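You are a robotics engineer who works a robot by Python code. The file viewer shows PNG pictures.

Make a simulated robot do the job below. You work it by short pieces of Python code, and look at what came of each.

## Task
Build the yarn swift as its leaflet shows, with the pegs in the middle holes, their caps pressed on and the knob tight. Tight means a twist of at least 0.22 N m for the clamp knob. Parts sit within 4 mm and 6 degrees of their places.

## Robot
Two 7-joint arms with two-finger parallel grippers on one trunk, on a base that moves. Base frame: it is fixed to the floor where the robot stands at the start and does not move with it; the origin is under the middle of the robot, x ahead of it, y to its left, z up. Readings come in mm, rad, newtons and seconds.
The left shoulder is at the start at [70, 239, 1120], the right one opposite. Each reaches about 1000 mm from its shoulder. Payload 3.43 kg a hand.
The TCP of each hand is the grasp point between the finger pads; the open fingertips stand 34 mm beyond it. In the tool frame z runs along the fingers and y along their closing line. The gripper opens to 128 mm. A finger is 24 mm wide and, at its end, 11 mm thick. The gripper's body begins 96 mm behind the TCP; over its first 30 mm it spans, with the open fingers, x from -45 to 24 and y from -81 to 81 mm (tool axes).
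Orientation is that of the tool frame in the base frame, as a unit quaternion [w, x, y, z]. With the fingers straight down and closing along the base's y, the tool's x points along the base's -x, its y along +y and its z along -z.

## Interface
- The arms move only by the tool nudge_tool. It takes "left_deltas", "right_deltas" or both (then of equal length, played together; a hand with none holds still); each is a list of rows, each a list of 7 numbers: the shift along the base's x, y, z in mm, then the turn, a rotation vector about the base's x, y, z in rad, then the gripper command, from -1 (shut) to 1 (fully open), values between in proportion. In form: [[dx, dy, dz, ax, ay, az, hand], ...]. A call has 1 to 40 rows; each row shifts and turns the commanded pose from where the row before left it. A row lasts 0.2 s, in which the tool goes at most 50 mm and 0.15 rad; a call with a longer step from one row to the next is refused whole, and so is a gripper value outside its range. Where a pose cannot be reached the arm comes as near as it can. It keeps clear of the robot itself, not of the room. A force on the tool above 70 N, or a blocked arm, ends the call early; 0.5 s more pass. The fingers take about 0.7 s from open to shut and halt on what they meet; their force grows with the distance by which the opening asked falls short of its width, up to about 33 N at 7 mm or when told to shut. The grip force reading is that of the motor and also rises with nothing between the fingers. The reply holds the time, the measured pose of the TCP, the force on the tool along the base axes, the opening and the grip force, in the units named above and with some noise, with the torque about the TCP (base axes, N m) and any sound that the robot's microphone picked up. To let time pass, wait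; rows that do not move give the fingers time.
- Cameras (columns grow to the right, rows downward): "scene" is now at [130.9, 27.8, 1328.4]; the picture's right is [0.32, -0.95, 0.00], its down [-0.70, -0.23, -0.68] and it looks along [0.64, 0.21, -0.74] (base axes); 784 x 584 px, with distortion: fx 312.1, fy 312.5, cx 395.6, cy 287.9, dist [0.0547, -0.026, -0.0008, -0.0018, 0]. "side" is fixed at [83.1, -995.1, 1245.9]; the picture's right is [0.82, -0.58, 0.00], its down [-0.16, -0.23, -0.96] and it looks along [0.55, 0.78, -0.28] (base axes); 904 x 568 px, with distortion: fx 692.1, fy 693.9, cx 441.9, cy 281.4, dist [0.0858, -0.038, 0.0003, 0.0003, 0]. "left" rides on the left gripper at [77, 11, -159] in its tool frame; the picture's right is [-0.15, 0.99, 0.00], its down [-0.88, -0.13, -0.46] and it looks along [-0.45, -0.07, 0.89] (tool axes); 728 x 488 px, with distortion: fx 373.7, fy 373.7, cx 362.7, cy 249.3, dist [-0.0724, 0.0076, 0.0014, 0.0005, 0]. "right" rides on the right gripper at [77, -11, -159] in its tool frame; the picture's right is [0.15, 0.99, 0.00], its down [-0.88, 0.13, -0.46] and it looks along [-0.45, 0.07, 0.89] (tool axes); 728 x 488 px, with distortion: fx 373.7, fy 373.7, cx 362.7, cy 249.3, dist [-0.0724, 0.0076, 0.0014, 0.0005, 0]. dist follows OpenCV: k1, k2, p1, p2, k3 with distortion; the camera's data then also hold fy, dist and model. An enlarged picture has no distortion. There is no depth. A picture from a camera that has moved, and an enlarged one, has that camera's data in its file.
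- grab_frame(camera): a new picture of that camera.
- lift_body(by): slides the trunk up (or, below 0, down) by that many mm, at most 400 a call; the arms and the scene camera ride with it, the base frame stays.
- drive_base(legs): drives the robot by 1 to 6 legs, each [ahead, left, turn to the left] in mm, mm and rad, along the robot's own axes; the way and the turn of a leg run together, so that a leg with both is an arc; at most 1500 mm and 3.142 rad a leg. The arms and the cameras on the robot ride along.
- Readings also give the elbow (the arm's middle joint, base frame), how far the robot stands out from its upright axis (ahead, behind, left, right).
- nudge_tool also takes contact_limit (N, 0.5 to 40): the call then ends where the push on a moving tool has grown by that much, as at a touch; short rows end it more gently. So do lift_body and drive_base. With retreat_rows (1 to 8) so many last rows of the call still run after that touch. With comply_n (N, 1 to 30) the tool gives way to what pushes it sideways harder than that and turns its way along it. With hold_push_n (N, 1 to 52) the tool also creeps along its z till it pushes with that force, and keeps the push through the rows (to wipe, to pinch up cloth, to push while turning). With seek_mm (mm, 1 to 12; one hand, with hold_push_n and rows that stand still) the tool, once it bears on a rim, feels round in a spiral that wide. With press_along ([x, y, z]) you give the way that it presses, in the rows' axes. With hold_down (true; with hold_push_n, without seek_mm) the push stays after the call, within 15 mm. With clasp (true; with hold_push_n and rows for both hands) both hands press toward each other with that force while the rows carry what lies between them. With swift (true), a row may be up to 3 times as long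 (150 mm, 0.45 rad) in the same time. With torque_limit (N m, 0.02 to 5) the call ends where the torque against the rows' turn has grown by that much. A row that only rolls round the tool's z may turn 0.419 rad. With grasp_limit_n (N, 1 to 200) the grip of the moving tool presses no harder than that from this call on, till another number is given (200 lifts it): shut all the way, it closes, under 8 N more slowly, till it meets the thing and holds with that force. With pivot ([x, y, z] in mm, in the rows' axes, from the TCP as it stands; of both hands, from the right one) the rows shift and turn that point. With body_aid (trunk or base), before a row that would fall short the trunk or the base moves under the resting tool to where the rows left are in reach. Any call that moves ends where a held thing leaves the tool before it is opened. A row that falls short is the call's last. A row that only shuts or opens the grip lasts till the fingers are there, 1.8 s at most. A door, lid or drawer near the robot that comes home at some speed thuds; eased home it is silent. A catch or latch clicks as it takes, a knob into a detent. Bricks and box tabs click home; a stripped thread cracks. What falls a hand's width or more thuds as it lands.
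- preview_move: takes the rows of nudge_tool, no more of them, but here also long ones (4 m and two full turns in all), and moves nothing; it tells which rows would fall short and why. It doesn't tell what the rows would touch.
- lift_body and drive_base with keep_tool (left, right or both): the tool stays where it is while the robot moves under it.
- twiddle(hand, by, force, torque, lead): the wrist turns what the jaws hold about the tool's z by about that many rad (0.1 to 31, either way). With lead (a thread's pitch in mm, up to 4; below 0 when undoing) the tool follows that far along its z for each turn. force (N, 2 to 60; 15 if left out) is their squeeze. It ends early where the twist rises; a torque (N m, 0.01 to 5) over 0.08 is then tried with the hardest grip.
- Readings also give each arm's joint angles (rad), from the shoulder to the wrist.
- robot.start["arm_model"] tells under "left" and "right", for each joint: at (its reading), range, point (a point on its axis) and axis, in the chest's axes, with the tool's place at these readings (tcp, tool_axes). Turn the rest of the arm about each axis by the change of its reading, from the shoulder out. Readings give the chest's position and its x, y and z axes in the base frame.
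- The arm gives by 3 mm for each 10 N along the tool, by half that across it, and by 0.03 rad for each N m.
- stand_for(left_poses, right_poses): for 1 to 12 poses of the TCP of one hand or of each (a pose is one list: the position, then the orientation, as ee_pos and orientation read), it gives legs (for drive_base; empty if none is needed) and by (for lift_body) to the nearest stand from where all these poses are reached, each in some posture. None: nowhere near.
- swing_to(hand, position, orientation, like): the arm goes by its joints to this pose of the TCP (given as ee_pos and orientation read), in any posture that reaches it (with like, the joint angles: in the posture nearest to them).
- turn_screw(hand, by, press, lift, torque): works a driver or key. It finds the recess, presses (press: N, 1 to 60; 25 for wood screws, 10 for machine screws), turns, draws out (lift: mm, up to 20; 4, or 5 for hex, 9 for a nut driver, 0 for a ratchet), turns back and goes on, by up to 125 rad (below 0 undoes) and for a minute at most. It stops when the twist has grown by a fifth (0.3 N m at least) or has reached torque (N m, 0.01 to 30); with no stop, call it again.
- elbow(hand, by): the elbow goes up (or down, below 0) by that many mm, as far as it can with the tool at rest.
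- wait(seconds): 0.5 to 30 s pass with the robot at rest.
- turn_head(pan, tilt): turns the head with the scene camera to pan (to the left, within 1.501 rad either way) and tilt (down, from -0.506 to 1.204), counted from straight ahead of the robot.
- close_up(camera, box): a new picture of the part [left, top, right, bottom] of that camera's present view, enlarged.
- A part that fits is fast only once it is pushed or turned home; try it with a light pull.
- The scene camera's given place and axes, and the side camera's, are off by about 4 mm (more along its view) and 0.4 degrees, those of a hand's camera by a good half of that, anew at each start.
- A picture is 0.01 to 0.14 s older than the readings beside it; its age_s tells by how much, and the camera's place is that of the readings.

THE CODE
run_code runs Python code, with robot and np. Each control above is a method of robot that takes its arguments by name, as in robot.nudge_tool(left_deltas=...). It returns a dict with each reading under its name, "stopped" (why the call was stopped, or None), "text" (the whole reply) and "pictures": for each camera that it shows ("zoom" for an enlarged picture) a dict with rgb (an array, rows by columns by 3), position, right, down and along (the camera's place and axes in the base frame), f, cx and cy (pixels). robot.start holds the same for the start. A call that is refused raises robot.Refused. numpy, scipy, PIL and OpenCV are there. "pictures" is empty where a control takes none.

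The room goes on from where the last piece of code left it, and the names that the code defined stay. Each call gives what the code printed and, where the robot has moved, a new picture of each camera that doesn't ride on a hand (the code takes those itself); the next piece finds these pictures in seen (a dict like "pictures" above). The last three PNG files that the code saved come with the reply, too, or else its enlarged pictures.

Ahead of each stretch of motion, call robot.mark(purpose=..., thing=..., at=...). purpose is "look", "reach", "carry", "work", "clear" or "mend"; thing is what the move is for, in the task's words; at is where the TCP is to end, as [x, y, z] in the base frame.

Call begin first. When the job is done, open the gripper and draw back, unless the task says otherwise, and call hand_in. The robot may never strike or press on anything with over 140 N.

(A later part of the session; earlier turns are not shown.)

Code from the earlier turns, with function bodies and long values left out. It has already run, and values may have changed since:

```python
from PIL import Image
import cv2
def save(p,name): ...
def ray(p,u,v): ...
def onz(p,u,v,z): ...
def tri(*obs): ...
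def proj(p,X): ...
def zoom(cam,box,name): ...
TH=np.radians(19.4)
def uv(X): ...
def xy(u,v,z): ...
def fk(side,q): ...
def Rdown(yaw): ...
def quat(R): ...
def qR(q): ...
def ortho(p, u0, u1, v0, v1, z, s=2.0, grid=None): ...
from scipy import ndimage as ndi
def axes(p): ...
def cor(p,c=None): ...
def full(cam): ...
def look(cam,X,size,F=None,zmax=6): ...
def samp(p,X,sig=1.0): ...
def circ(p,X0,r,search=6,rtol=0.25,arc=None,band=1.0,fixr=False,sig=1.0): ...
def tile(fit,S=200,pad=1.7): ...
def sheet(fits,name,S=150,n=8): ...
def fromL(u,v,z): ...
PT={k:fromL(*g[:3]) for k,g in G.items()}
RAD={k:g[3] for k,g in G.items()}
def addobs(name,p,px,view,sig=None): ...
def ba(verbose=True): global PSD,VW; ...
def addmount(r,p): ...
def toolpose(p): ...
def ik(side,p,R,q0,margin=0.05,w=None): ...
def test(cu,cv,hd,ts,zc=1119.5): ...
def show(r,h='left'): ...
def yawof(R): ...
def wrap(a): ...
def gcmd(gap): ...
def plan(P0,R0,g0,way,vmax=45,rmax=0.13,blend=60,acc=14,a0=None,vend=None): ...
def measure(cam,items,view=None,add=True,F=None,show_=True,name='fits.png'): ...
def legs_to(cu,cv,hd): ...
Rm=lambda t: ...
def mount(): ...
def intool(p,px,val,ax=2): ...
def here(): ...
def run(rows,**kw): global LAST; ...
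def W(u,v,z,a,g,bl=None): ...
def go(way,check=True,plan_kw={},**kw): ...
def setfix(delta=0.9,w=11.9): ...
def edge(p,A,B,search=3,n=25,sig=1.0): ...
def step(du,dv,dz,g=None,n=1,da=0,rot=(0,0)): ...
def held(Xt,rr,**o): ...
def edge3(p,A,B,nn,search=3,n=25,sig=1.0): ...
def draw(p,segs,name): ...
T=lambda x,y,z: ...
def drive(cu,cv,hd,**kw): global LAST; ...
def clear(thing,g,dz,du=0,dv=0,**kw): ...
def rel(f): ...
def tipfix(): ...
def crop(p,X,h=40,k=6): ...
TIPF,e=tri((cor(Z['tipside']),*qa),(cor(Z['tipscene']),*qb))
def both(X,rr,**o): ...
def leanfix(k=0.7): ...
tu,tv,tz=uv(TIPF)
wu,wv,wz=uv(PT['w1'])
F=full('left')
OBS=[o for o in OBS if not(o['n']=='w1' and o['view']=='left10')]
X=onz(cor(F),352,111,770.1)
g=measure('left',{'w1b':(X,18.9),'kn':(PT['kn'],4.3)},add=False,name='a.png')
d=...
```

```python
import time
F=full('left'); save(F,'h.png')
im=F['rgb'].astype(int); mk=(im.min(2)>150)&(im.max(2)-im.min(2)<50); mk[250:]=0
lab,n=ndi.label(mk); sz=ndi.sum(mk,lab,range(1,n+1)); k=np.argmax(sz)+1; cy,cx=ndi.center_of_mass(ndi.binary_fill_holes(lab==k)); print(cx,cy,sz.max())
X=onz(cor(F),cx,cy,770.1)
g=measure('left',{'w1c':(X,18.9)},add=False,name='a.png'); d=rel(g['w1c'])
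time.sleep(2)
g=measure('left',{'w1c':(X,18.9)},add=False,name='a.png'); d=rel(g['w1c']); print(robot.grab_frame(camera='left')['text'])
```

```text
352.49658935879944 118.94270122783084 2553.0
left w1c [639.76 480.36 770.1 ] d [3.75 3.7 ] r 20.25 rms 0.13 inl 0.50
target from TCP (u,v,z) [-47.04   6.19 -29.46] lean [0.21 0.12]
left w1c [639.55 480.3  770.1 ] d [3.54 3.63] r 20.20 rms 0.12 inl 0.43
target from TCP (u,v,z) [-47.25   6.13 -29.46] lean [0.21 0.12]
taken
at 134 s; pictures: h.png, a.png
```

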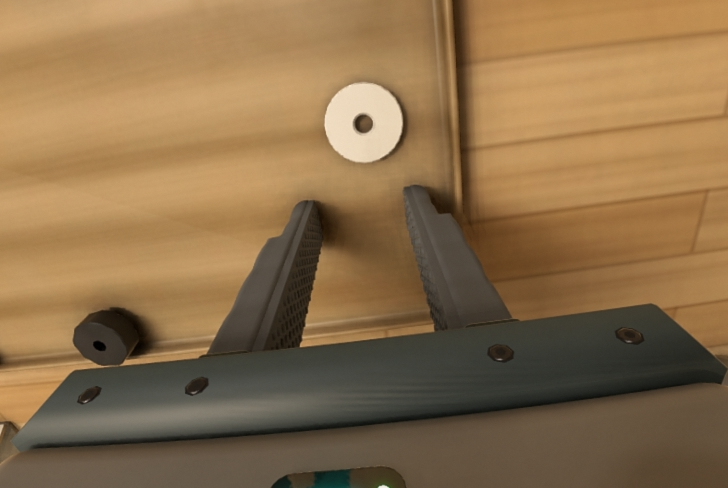

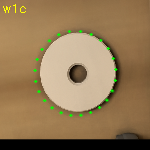

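```python
import os,glob
fs=sorted([x for x in glob.glob('*.png') if x[0].isdigit()],key=lambda x:int(x.split('_')[0]))
print(fs[-30:])
zs=[x for x in fs if 'zoom' in x][-5:]; print(zs)
save(np.hstack([cv2.resize(np.array(Image.open(x).convert('RGB')),(364,244)) for x in zs[1:]]),'a.png')
```

```text
[]
[]
Traceback (most recent call last):
  File "code56", line 6, in <module>
    save(np.hstack([cv2.resize(np.array(Image.open(x).convert('RGB')),(364,244)) for x in zs[1:]]),'a.png')
         ~~~~~~~~~^^^^^^^^^^^^^^^^^^^^^^^^^^^^^^^^^^^^^^^^^^^^^^^^^^^^^^^^^^^^^^^^^^^^^^^^^^^^^^^^
ValueError: need at least one array to concatenate
at 134 s; pictures: none, as the robot has not moved
```

```python
def findw(zt=770.1):
    F=full('left'); im=F['rgb'].astype(float); mk=(im.min(2)>120)&(im[...,2]/im[...,0].clip(1)>0.72); mk[300:]=0
    lab,n=ndi.label(mk); sz=ndi.sum(mk,lab,range(1,n+1)); k=np.argmax(sz)+1; cy,cx=ndi.center_of_mass(ndi.binary_fill_holes(lab==k))
    g=measure('left',{'w':(onz(cor(F),cx,cy,zt),18.9,dict(search=5,rtol=0.03))},add=False,name='a.png')['w']; save(F,'h.png'); return g
g=findw(); d=rel(g)
t,R=here(); robot.mark(purpose='mend',thing='second washer (it moved in the tray)',at=(t+xy(d[0],d[1],0)).tolist())
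r=go([(t+xy(-3,0.5,12),0.4,50,10),(t+xy(d[0],d[1],10),0.4,50)],plan_kw=dict(acc=10))
g=findw(); d=rel(g)
```

```text
left w [639.1  481.69 770.1 ] d [0.96 0.2 ] r 18.89 rms 0.04 inl 0.94
target from TCP (u,v,z) [-47.7    7.52 -29.46] lean [0.21 0.12]
t 135.3 stop: None | uvz [639.44 481.05 809.93] a 0.45 lean(u,v) deg [ 0.07 -0.05] gap 50.5 grip 0.3 F [-0.64 -0.62 -0.3 ] T [-0.02  0.01  0.02] q [1.401, 2.061, -1.747, 1.414, 1.705, -1.26, -0.236]
left w [639.14 480.98 770.1 ] d [ 5.31 -2.41] r 18.96 rms 0.06 inl 0.97
target from TCP (u,v,z) [ -0.39  -0.18 -40.35] lean [ 0.1  -0.08]
at 135 s; pictures: scene, side, a.png, h.png
```

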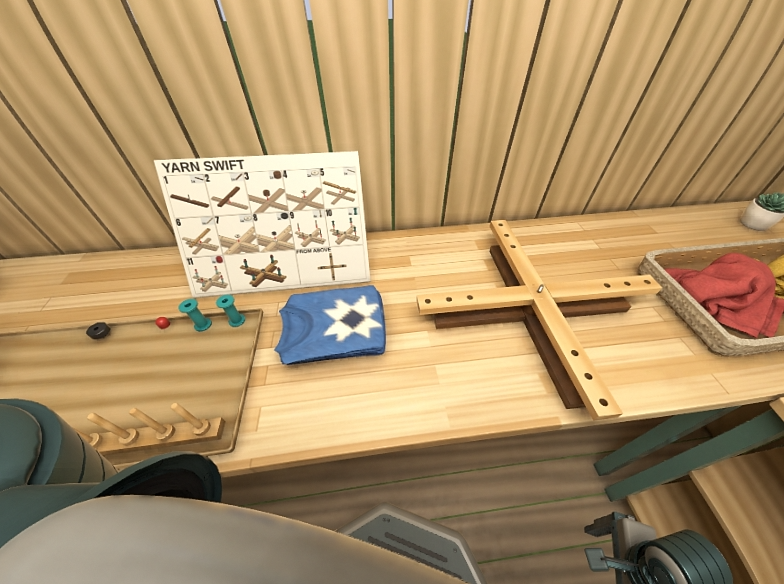

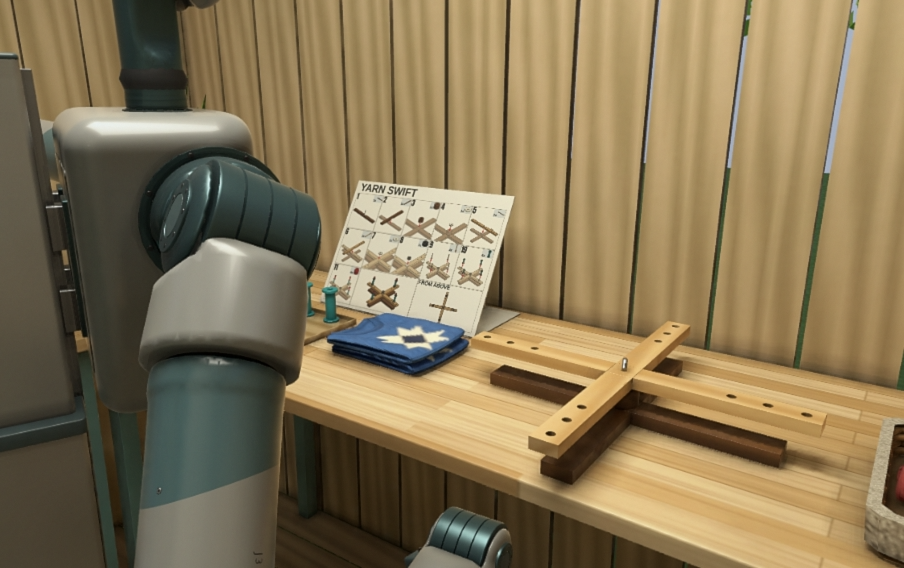

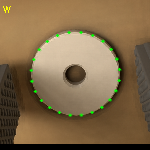

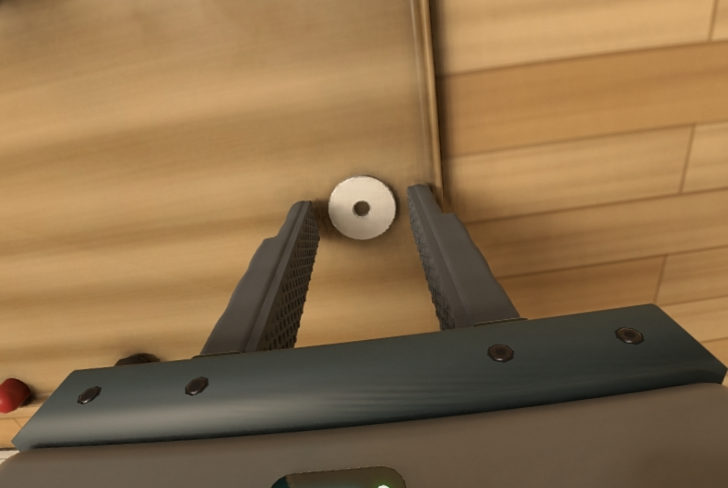

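```python
robot.mark(purpose='reach',thing='second washer',at=(here()[0]+xy(0,0,-10)).tolist())
r=run(step(d[0],d[1],-10.2,n=4,g=45),contact_limit=3)
g=findw(); d=rel(g)
if np.hypot(d[0],d[1])<3 and d[2]>-31:
    r=run(step(0,0,0,g=0))
    f=held([0,0,30],18.9); save(f['p'],'h.png')
```

```text
t 136.6 stop: None | uvz [638.53 481.18 798.16] a 0.41 lean(u,v) deg [-0.39  0.05] gap 45.5 grip 0.0 F [-0.01 -0.32  0.1 ] T [-0.   -0.01 -0.01] q [1.405, 2.051, -1.777, 1.403, 1.709, -1.243, -0.237]
left w [637.68 480.45 770.1 ] d [ 6.59 -2.93] r 18.68 rms 0.06 inl 0.93
target from TCP (u,v,z) [ -0.67  -0.11 -27.52] lean [-0.36  0.04]
t 137.1 stop: None | uvz [637.75 479.71 799.47] a 0.34 lean(u,v) deg [-0.13 -0.08] gap 36.7 grip 32.6 F [0.16 0.16 1.  ] T [ 0.02 -0.02  0.04] q [1.405, 2.053, -1.777, 1.407, 1.709, -1.241, -0.237]
   >> left_mean force: [0.04, 0.12, 0.86]
held: tool axes [-0.17 -0.26 30.  ] world [638.2  478.89 769.04] r 18.94 rms 0.06 inl 0.76
at 137 s; pictures: scene, side, a.png, h.png
```

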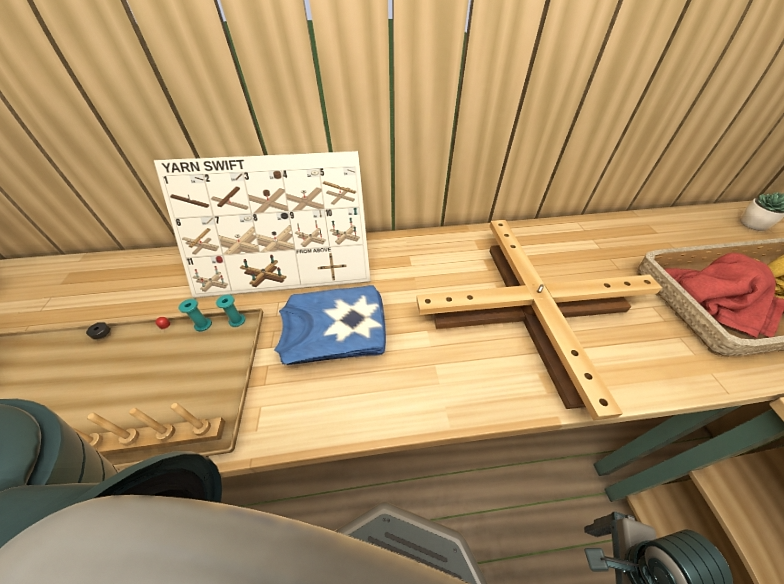

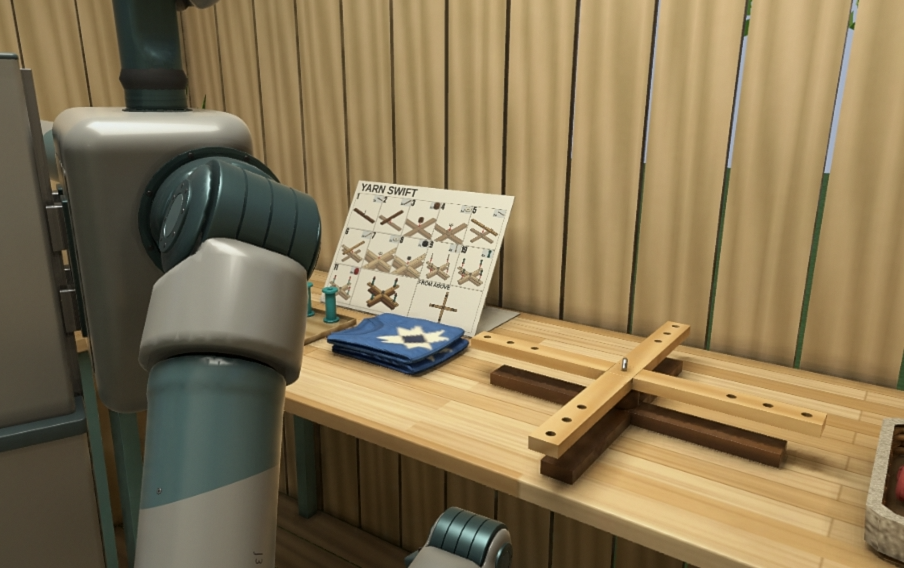

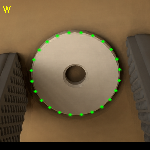

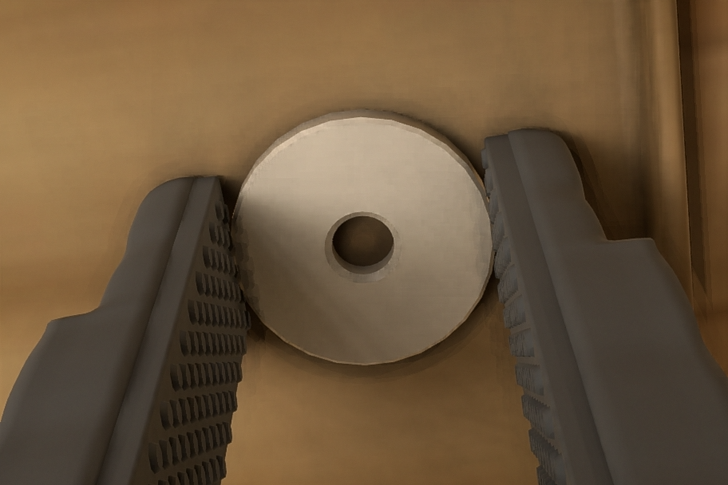

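```python
robot.mark(purpose='carry',thing='second washer',at=xy(tu,tv,870).tolist())
r=go([W(638,479.5,920,0.4,0,70),W(700,-200,935,0,0),W(tu-0.5,tv+0.3,925,0,0,35),W(tu-0.5,tv+0.3,893,0,0)],plan_kw=dict(blend=150,acc=14,vmax=48))
f=held([0,0,29.5],18.9); save(f['p'],'h.png')
Y=both(f['C']+[0,0,0.5],5.3,search=2,band=0.7); print('to tip',uv(TIPF-Y))
pa=look('side',PT['tip']+[0,0,5],70); pb=look('scene',PT['tip']+[0,0,5],70)
save(np.hstack([pa['rgb'][:,150:750],pb['rgb'][:571,100:700]]),'b.png')
```

```text
t 143.5 stop: None | uvz [ 694.57 -629.31  891.04] a 0.32 lean(u,v) deg [0.01 0.04] gap 36.7 grip 32.9 F [-0.87 -0.97  0.5 ] T [-0.   -0.03  0.  ] q [1.529, -0.059, -1.459, 1.162, 1.485, -1.656, 1.655]
held: tool axes [ 0.01 -0.21 29.5 ] world [ 694.47 -629.74  862.39] r 18.88 rms 0.07 inl 0.53
both [ 693.97 -628.79  863.09] [0.27, 0.27] [(np.float64(5.43), np.float64(0.75)), (np.float64(4.64), np.float64(0.64))]
to tip [ 0.41  0.49 -8.84]
at 144 s; pictures: scene, side, h.png, a.png, b.png
```

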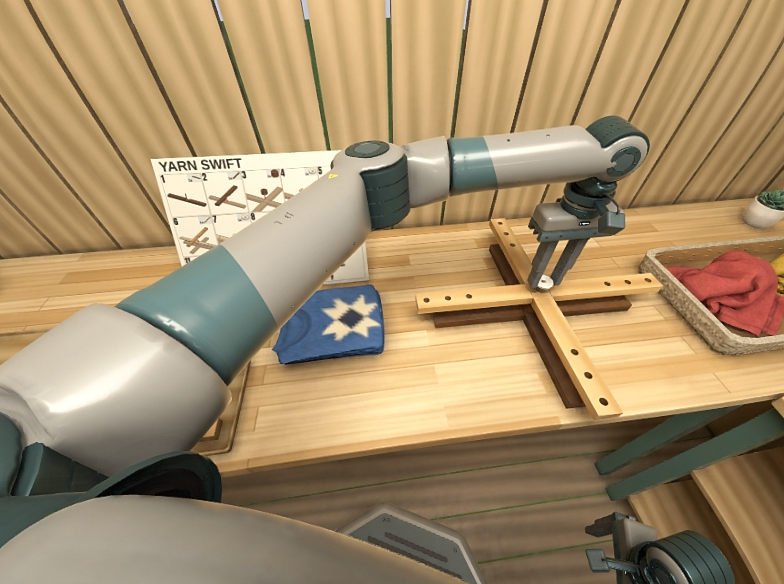

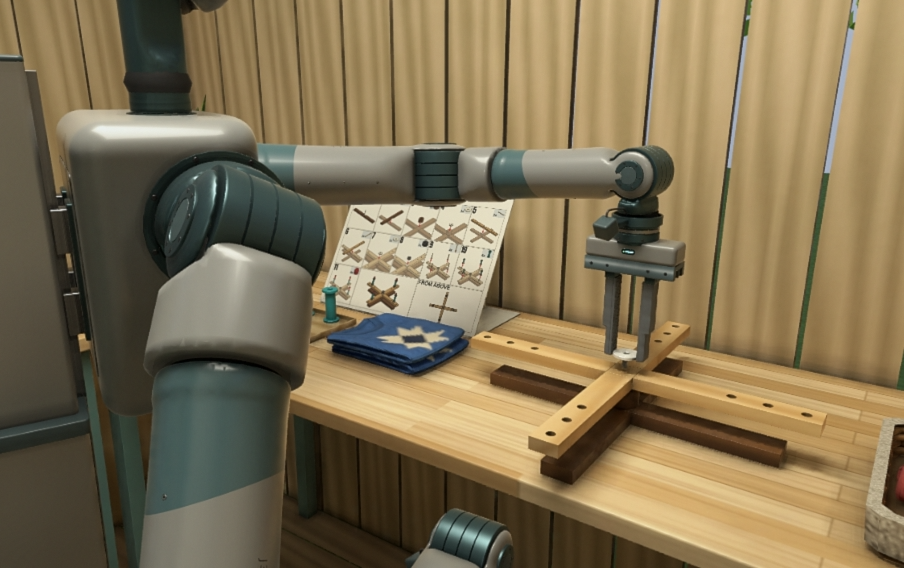

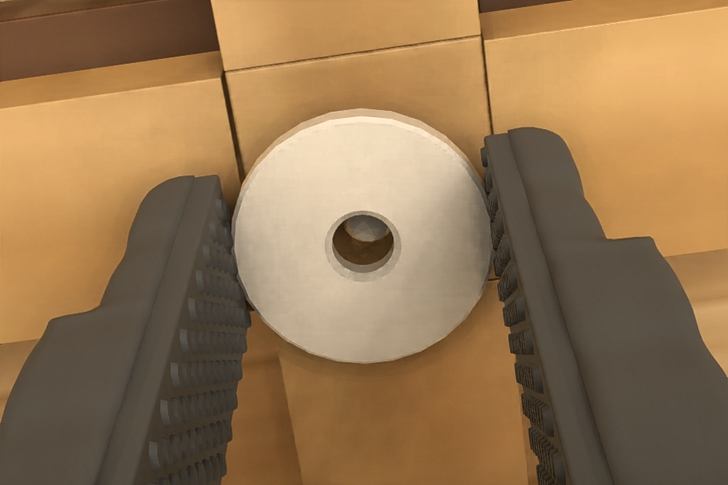

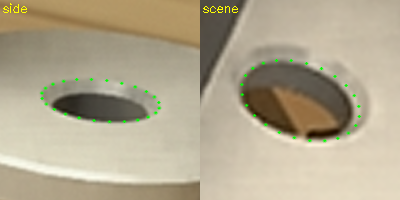

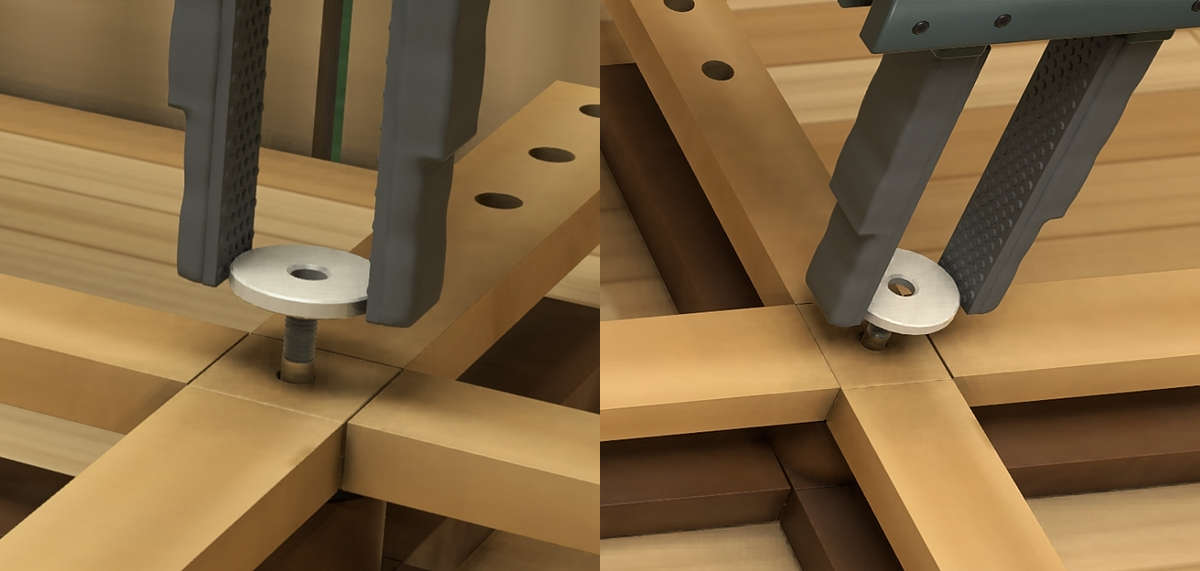

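```python
Y,e=tri((cor(pa),459,272.3),(cor(pb),402.5,285.5)); d=uv(TIPF-Y); print(uv(Y),e,'to tip',d)
c=cor(f['p']); h=onz(c,363,246,f['C'][2]); zt=f['C'][2]+d[2]; far=onz(c,370,241.5,zt); d2=uv(far-h)-[3,0,0]; print('hand cam to tip',d2)
d=(d+d2)/2
if np.hypot(d[0],d[1])<2:
    r=run(step(d[0],d[1],-1,n=1)+step(0,0,-26,n=10),contact_limit=3)
    save(look('side',xy(695,-628,840),90),'b.png')
```

```text
[ 694.18 -629.02  863.12] [0.05, 0.05] to tip [ 0.2   0.72 -8.88]
hand cam to tip [-0.02  0.64 -8.88]
t 145.1 stop: stopped in row 5 (left hand): the force on the tool changed by as much as was asked; the commanded pose now lies on the row's line, as far along as the tool got | uvz [ 694.78 -628.22  885.68] a 0.32 lean(u,v) deg [-0.19  0.06] gap 36.7 grip 32.7 F [-1.32  0.47 -0.4 ] T [-0.    0.02 -0.02] q [1.52, -0.058, -1.461, 1.161, 1.482, -1.653, 1.651]
   >> stopped in row 5 (left hand): the force on the tool changed by as much as was asked; the commanded pose now lies on the row's line, as far along as the tool got
at 145 s; pictures: scene, side, b.png
```

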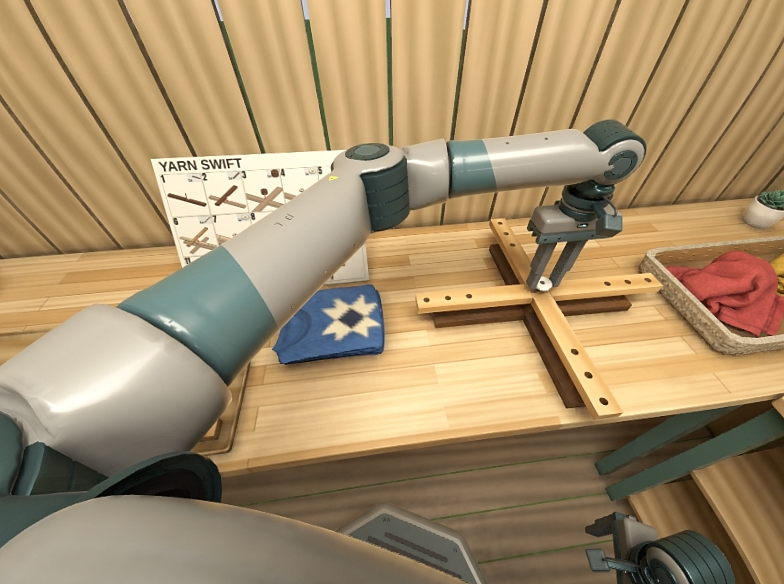

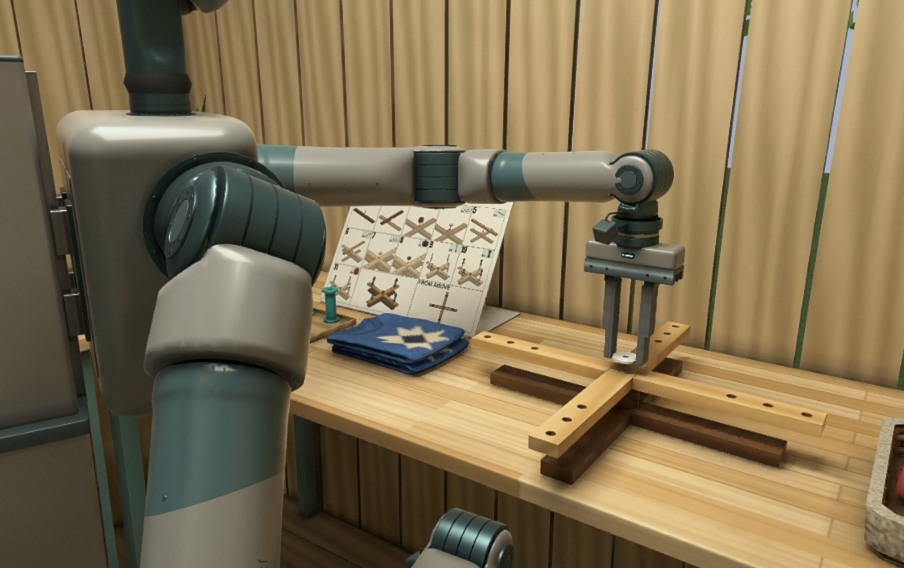

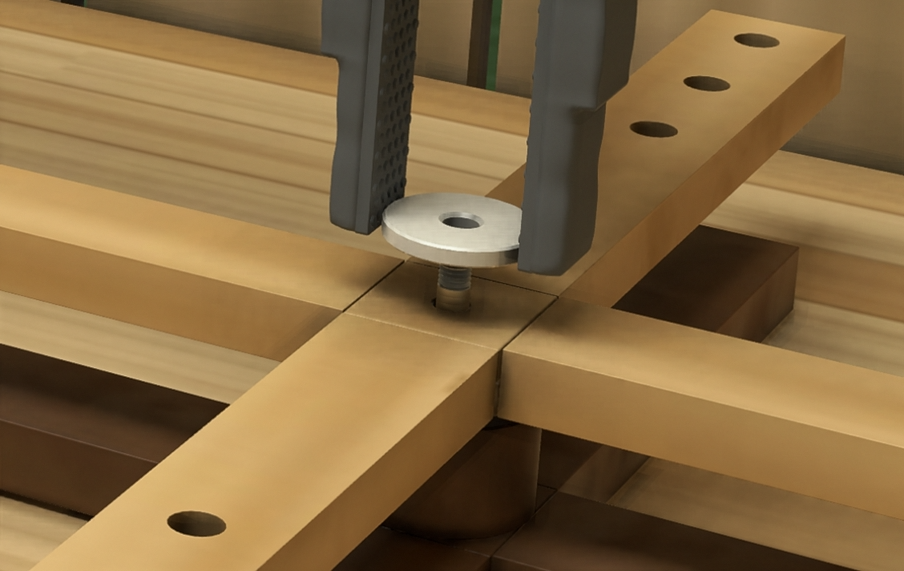

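```python
F=full('left'); t,R=toolpose(F); p=look('left',t+R@[0,0,29.5],45,F); save(p,'h.png'); ph=p
pa=look('side',PT['tip'],40); pb=look('scene',PT['tip'],40)
save(np.hstack([crop(pa,PT['tip'],100,3),crop(pb,PT['tip'],100,3)]),'b.png')
```

```text
at 145 s; pictures: h.png, b.png
```

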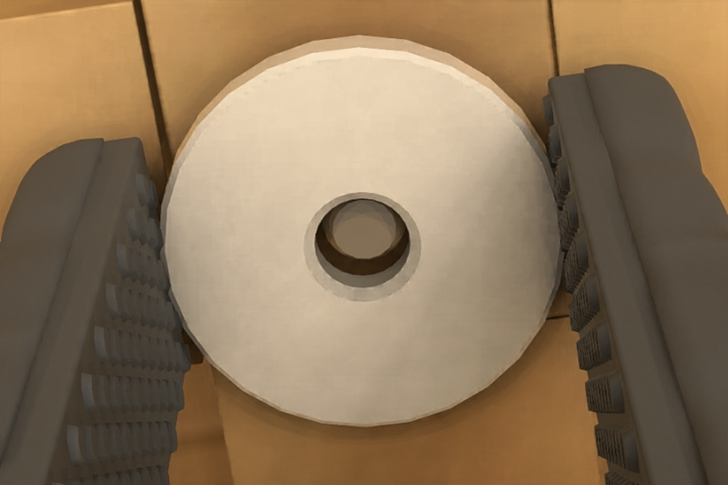

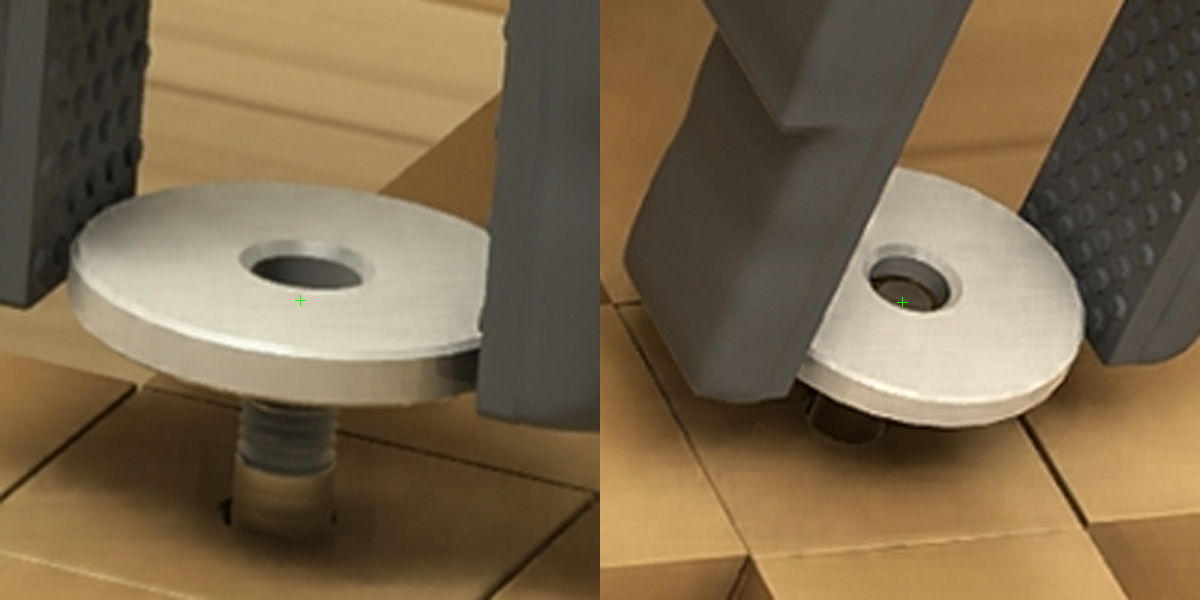

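```python
r=run(step(0,0,-3,n=2)+step(0,0,-17,n=7),contact_limit=4)
save(look('side',xy(695,-628,840),90),'b.png')
```

```text
t 147.3 stop: stopped in row 8 (left hand): the force on the tool changed by as much as was asked; the commanded pose now lies on the row's line, as far along as the tool got | uvz [ 693.45 -627.52  872.35] a 0.30 lean(u,v) deg [-0.15  0.17] gap 36.7 grip 32.6 F [-0.23  1.14 -0.7 ] T [0.07 0.04 0.02] q [1.501, -0.059, -1.468, 1.161, 1.466, -1.639, 1.651]
   >> stopped in row 8 (left hand): the force on the tool changed by as much as was asked; the commanded pose now lies on the row's line, as far along as the tool got
at 147 s; pictures: scene, side, b.png
```

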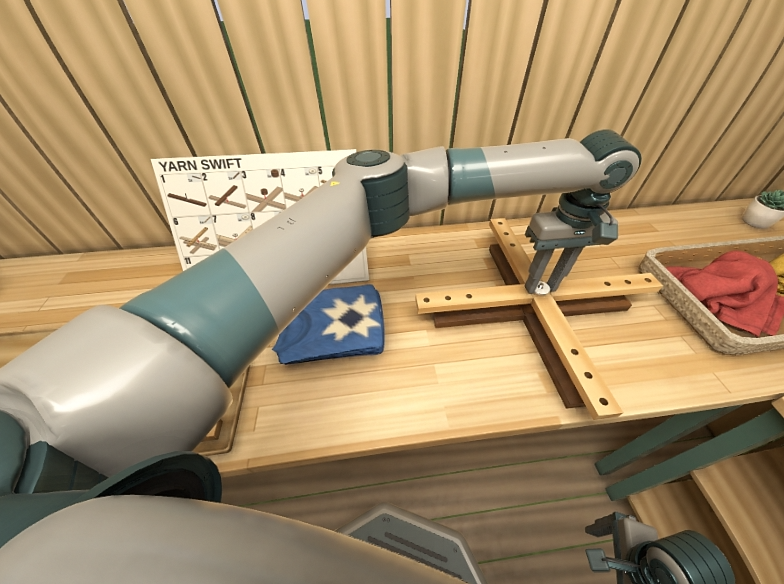

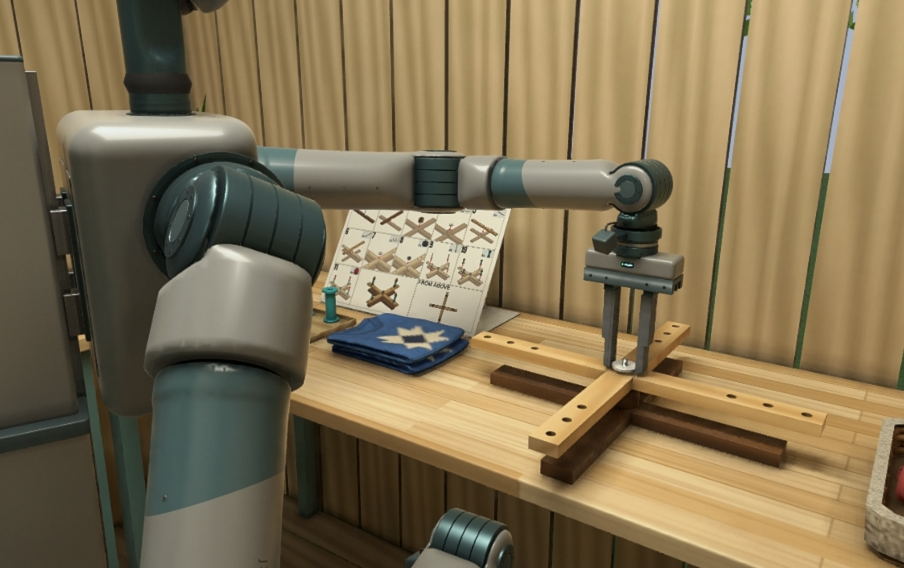

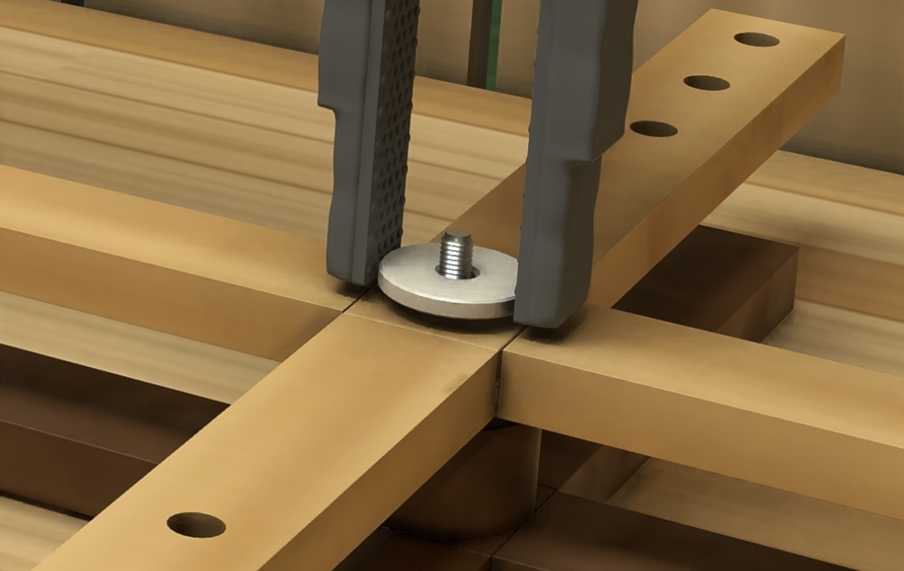

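```python
F=full('left'); t,R=toolpose(F); p=look('left',t+R@[0,0,29.5],45,F); save(p,'h.png'); ph=p
pa=look('side',PT['tip']-[0,0,10],40); pb=look('scene',PT['tip']-[0,0,10],40)
save(np.hstack([crop(pa,PT['tip']-[0,0,10],100,3),crop(pb,PT['tip']-[0,0,10],100,3)]),'b.png')
Y=both(xy(694.4,-628.3,844.3),5.3,search=1.5,band=0.6); print(uv(TIPF-Y))
```

```text
both [ 694.72 -628.6   844.31] [0.21, 0.21] [(np.float64(5.41), np.float64(0.69)), (np.float64(5.36), np.float64(0.85))]
[-0.34  0.29  9.94]
at 147 s; pictures: h.png, b.png, a.png
```

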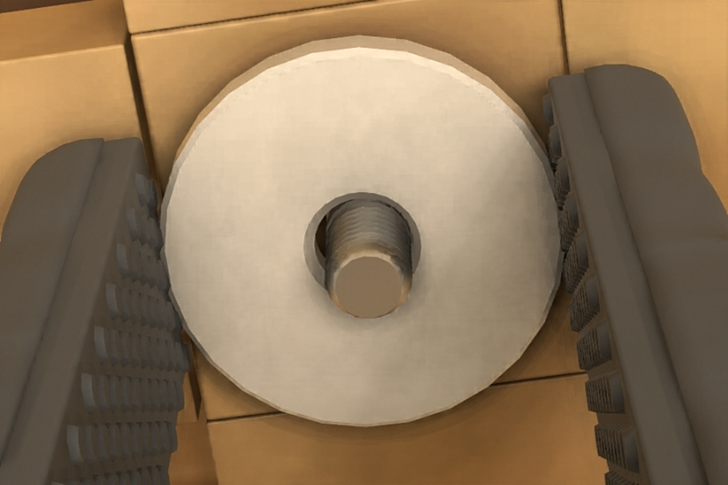

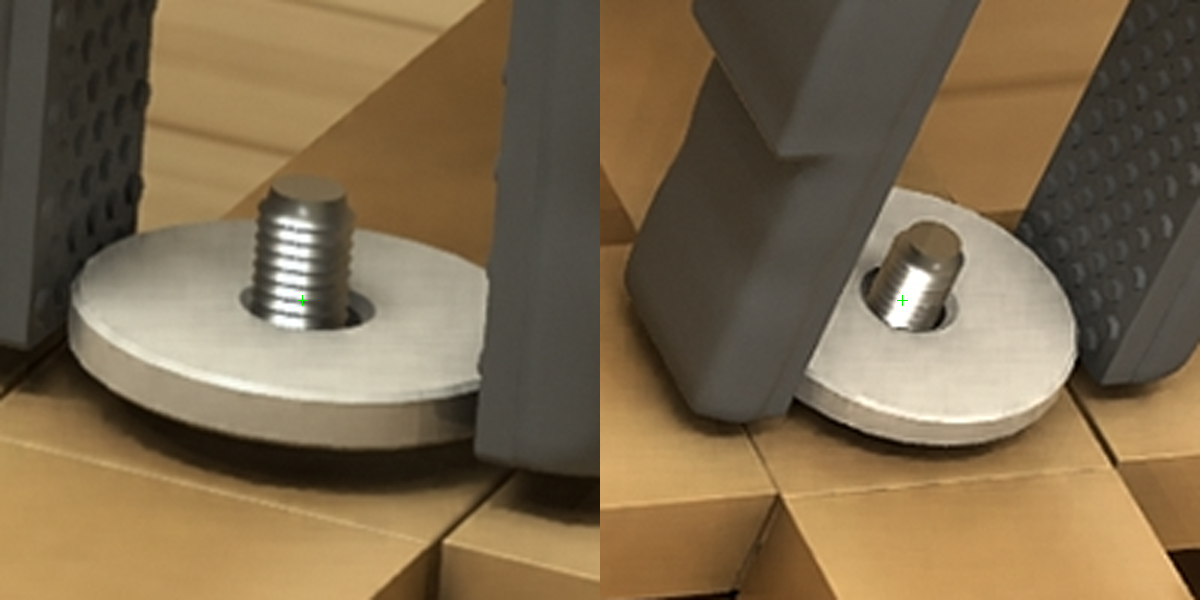

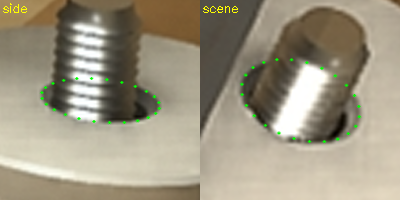

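```python
r=run(step(-0.2,0.6,0.2,n=1)+step(0,0,-7,n=4),contact_limit=4)
save(look('side',xy(695,-628,840),60),'b.png')
```

```text
t 148.6 stop: None | uvz [ 694.19 -627.95  868.39] a 0.37 lean(u,v) deg [-0.03  0.09] gap 36.7 grip 33.2 F [ 0.59 -0.42  3.6 ] T [ 0.01 -0.04 -0.01] q [1.496, -0.056, -1.47, 1.166, 1.459, -1.635, 1.655]
at 149 s; pictures: scene, side, b.png
```

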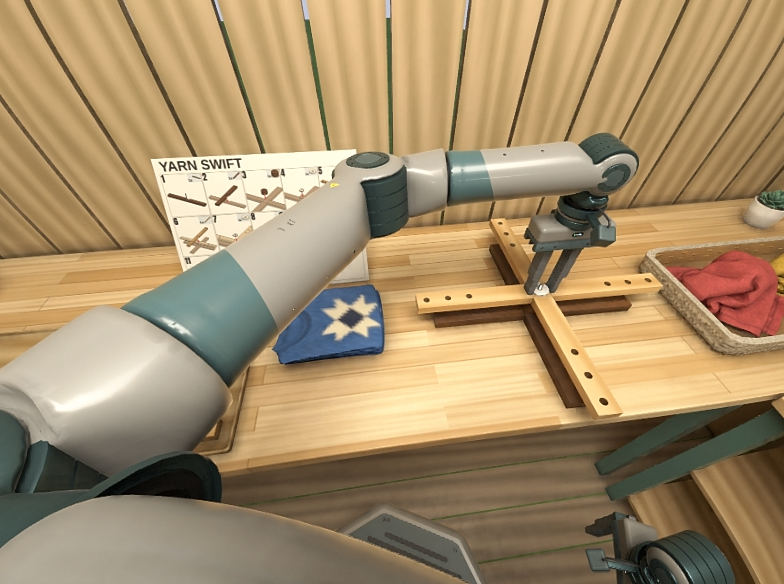

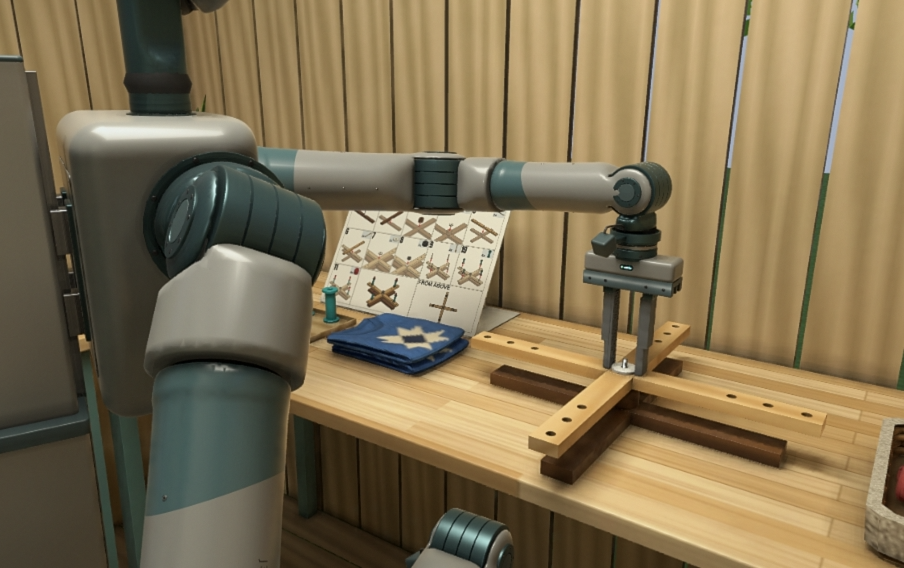

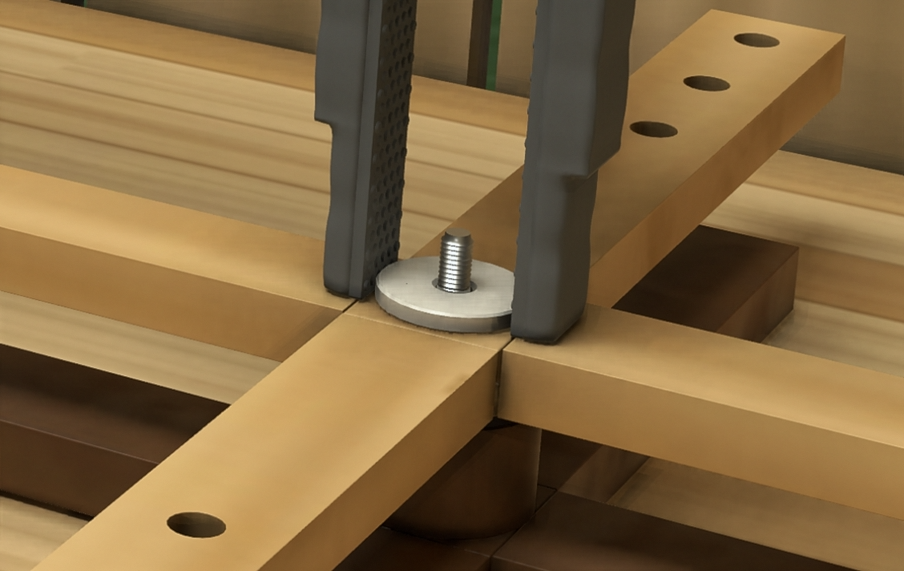

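```python
t,R=here(); robot.mark(purpose='clear',thing='second washer',at=(t+[0,0,32]).tolist())
r=run(step(0,0,1.2,g=46)+step(0,0,0,g=46)+plan(t,Rdown(TH+np.radians(yawof(R))),46,[(t+[0,0,31],yawof(R),46)]))
ku,kv,kz=uv(PT['kn'])
robot.mark(purpose='reach',thing='clamp knob',at=xy(ku,kv,805).tolist())
r=go([W(694,-628,935,0,48,20),W(735,-200,930,0,50),W(ku,kv,915,0,50,60),W(ku,kv,835,0,50)],plan_kw=dict(blend=150,acc=16,vmax=48))
F=full('left'); save(F,'h.png')
g=measure('left',{'kn':(PT['kn'],4.3,dict(search=4))},view='left11',show_=False); d=rel(g['kn'])
p=look('left',g['kn']['C'],55); u_,v_,z_=uv(g['kn']['C']); save(ortho(cor(p),u_-28,u_+28,v_-28,v_+28,z_,10),'a.png')
save(look('scene',PT['kn']-[0,0,10],40),'b.png')
```

```text
t 150.7 stop: None | uvz [ 693.91 -627.12  898.8 ] a 0.41 lean(u,v) deg [-0.02  0.07] gap 45.3 grip 0.0 F [-0.05  0.76  0.6 ] T [-0.01 -0.04 -0.03] q [1.531, -0.056, -1.44, 1.173, 1.482, -1.676, 1.66]
t 156.8 stop: None | uvz [742.15 301.81 833.55] a -0.27 lean(u,v) deg [-0.09 -0.05] gap 49.6 grip 0.0 F [ 0.4   1.13 -0.2 ] T [0.02 0.05 0.04] q [1.346, 1.874, -1.552, 1.726, 1.607, -1.367, 0.279]
left kn [742.27 300.59 785.82] d [0.88 0.09] r 4.27 rms 0.08 inl 1.00
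target from TCP (u,v,z) [ -0.32  -1.36 -48.19] lean [-0.07 -0.03]
at 157 s; pictures: scene, side, h.png, a.png, b.png
```

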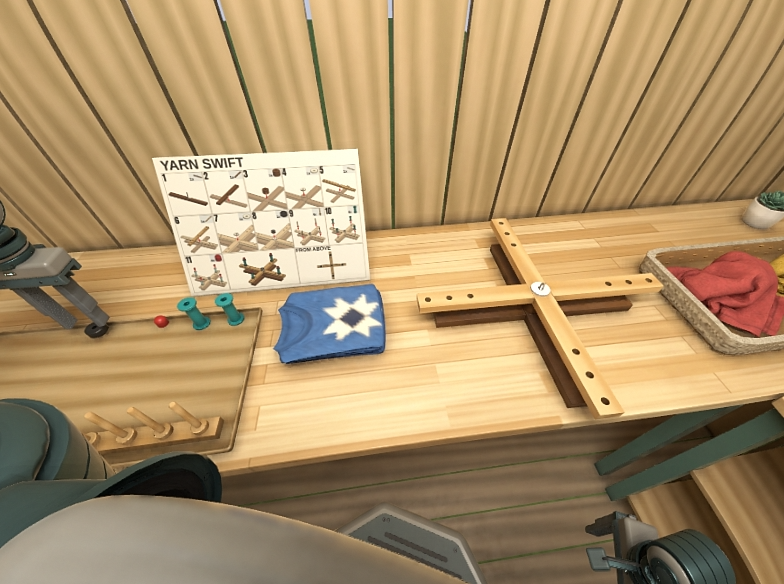

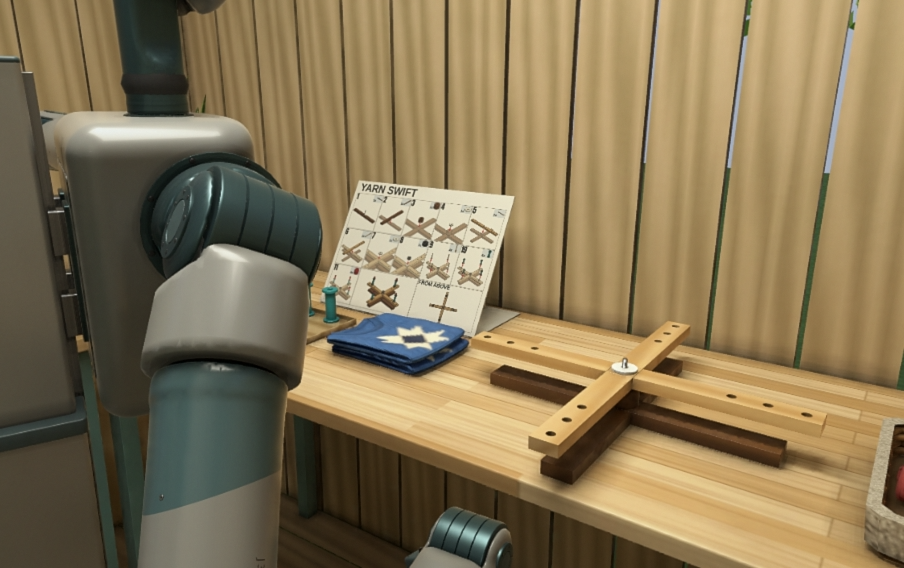

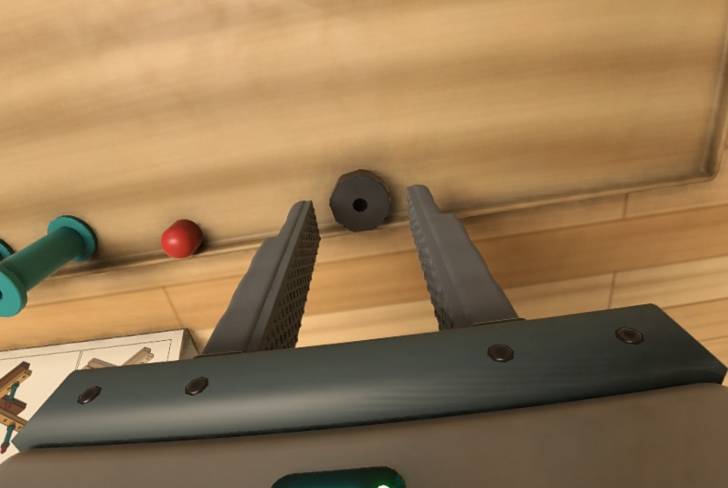

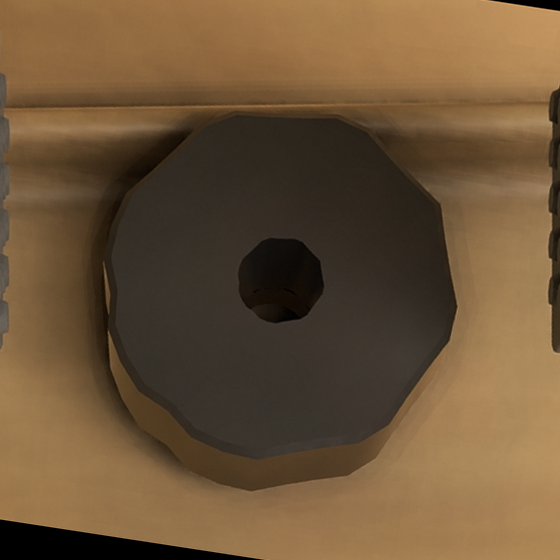

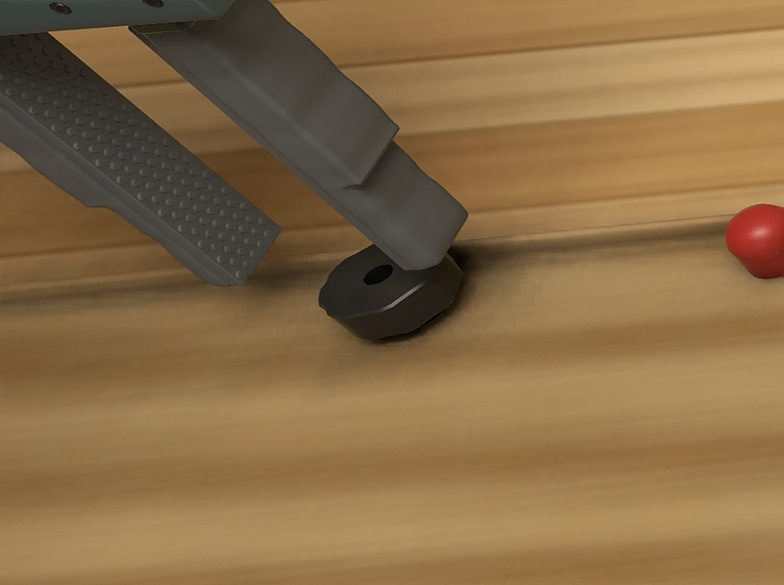

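```python
t,R=here()
r=go([(t+xy(d[0],d[1],-12),9.5,45,10),(t+xy(d[0],d[1],805.5-t[2]),9.5,44)],plan_kw=dict(acc=8))
f=held([0,0,20],4.3,search=4)
if f['inl']>0.7 and np.hypot(*f['T'][:2])<3:
    r=run(step(0,0,0,g=0))
    f=held([0,0,20],4.3); save(f['p'],'c.png')
    u0,v0,_=uv(here()[0])
    robot.mark(purpose='carry',thing='clamp knob',at=xy(tu,tv,892).tolist())
    r=go([W(u0,v0,925,9.5,0,70),W(735,-200,940,7,0),W(tu+f['T'][0],tv+0.3,930,5,0,35),W(tu+f['T'][0],tv+0.3,900,5,0)],plan_kw=dict(blend=150,acc=14,vmax=48))
    f=held([0,0,20],4.3); save(f['p'],'h.png')
    Y=both(f['C'],4.3,search=3); print('to tip',uv(TIPF-Y))
    pa=look('side',PT['tip']+[0,0,10],40); pb=look('scene',PT['tip']+[0,0,10],40)
    save(np.hstack([crop(pa,PT['tip']+[0,0,10],150,2),crop(pb,PT['tip']+[0,0,10],150,2)]),'b.png')
```

```text
t 158.7 stop: None | uvz [741.06 300.15 806.64] a 9.47 lean(u,v) deg [-0.11 -0.24] gap 43.7 grip 0.0 F [-1.06 -1.22 -0.6 ] T [ 0.    0.   -0.01] q [1.316, 1.859, -1.604, 1.719, 1.606, -1.286, 0.452]
held: tool axes [-0.25  0.6  20.  ] world [740.08 300.4  786.08] r 4.24 rms 0.08 inl 1.00
t 159.6 stop: None | uvz [742.2  300.91 807.24] a 9.43 lean(u,v) deg [-0.06 -0.17] gap 34.7 grip 32.9 F [-0.09  0.35 -0.7 ] T [-0.02 -0.02  0.01] q [1.316, 1.857, -1.604, 1.716, 1.607, -1.288, 0.45]
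   >> left_mean force: [0.07, -0.09, 0.16]
held: tool axes [-0.31 -0.03 20.  ] world [742.03 301.09 787.29] r 4.25 rms 0.08 inl 1.00
t 165.8 stop: None | uvz [ 693.66 -628.28  900.08] a 5.15 lean(u,v) deg [0.32 0.23] gap 34.7 grip 32.9 F [ 0.43 -0.58  0.5 ] T [-0.02  0.03  0.02] q [1.559, -0.061, -1.484, 1.164, 1.518, -1.648, 1.745]
held: tool axes [-0.34 -0.02 20.  ] world [ 693.95 -627.7   880.16] r 4.26 rms 0.09 inl 0.93
both [ 694.76 -629.09  879.61] [0.21, 0.21] [(np.float64(4.21), np.float64(1.0)), (np.float64(4.18), np.float64(0.88))]
to tip [ -0.38   0.79 -25.37]
at 166 s; pictures: scene, side, h.png, a.png, b.png
```

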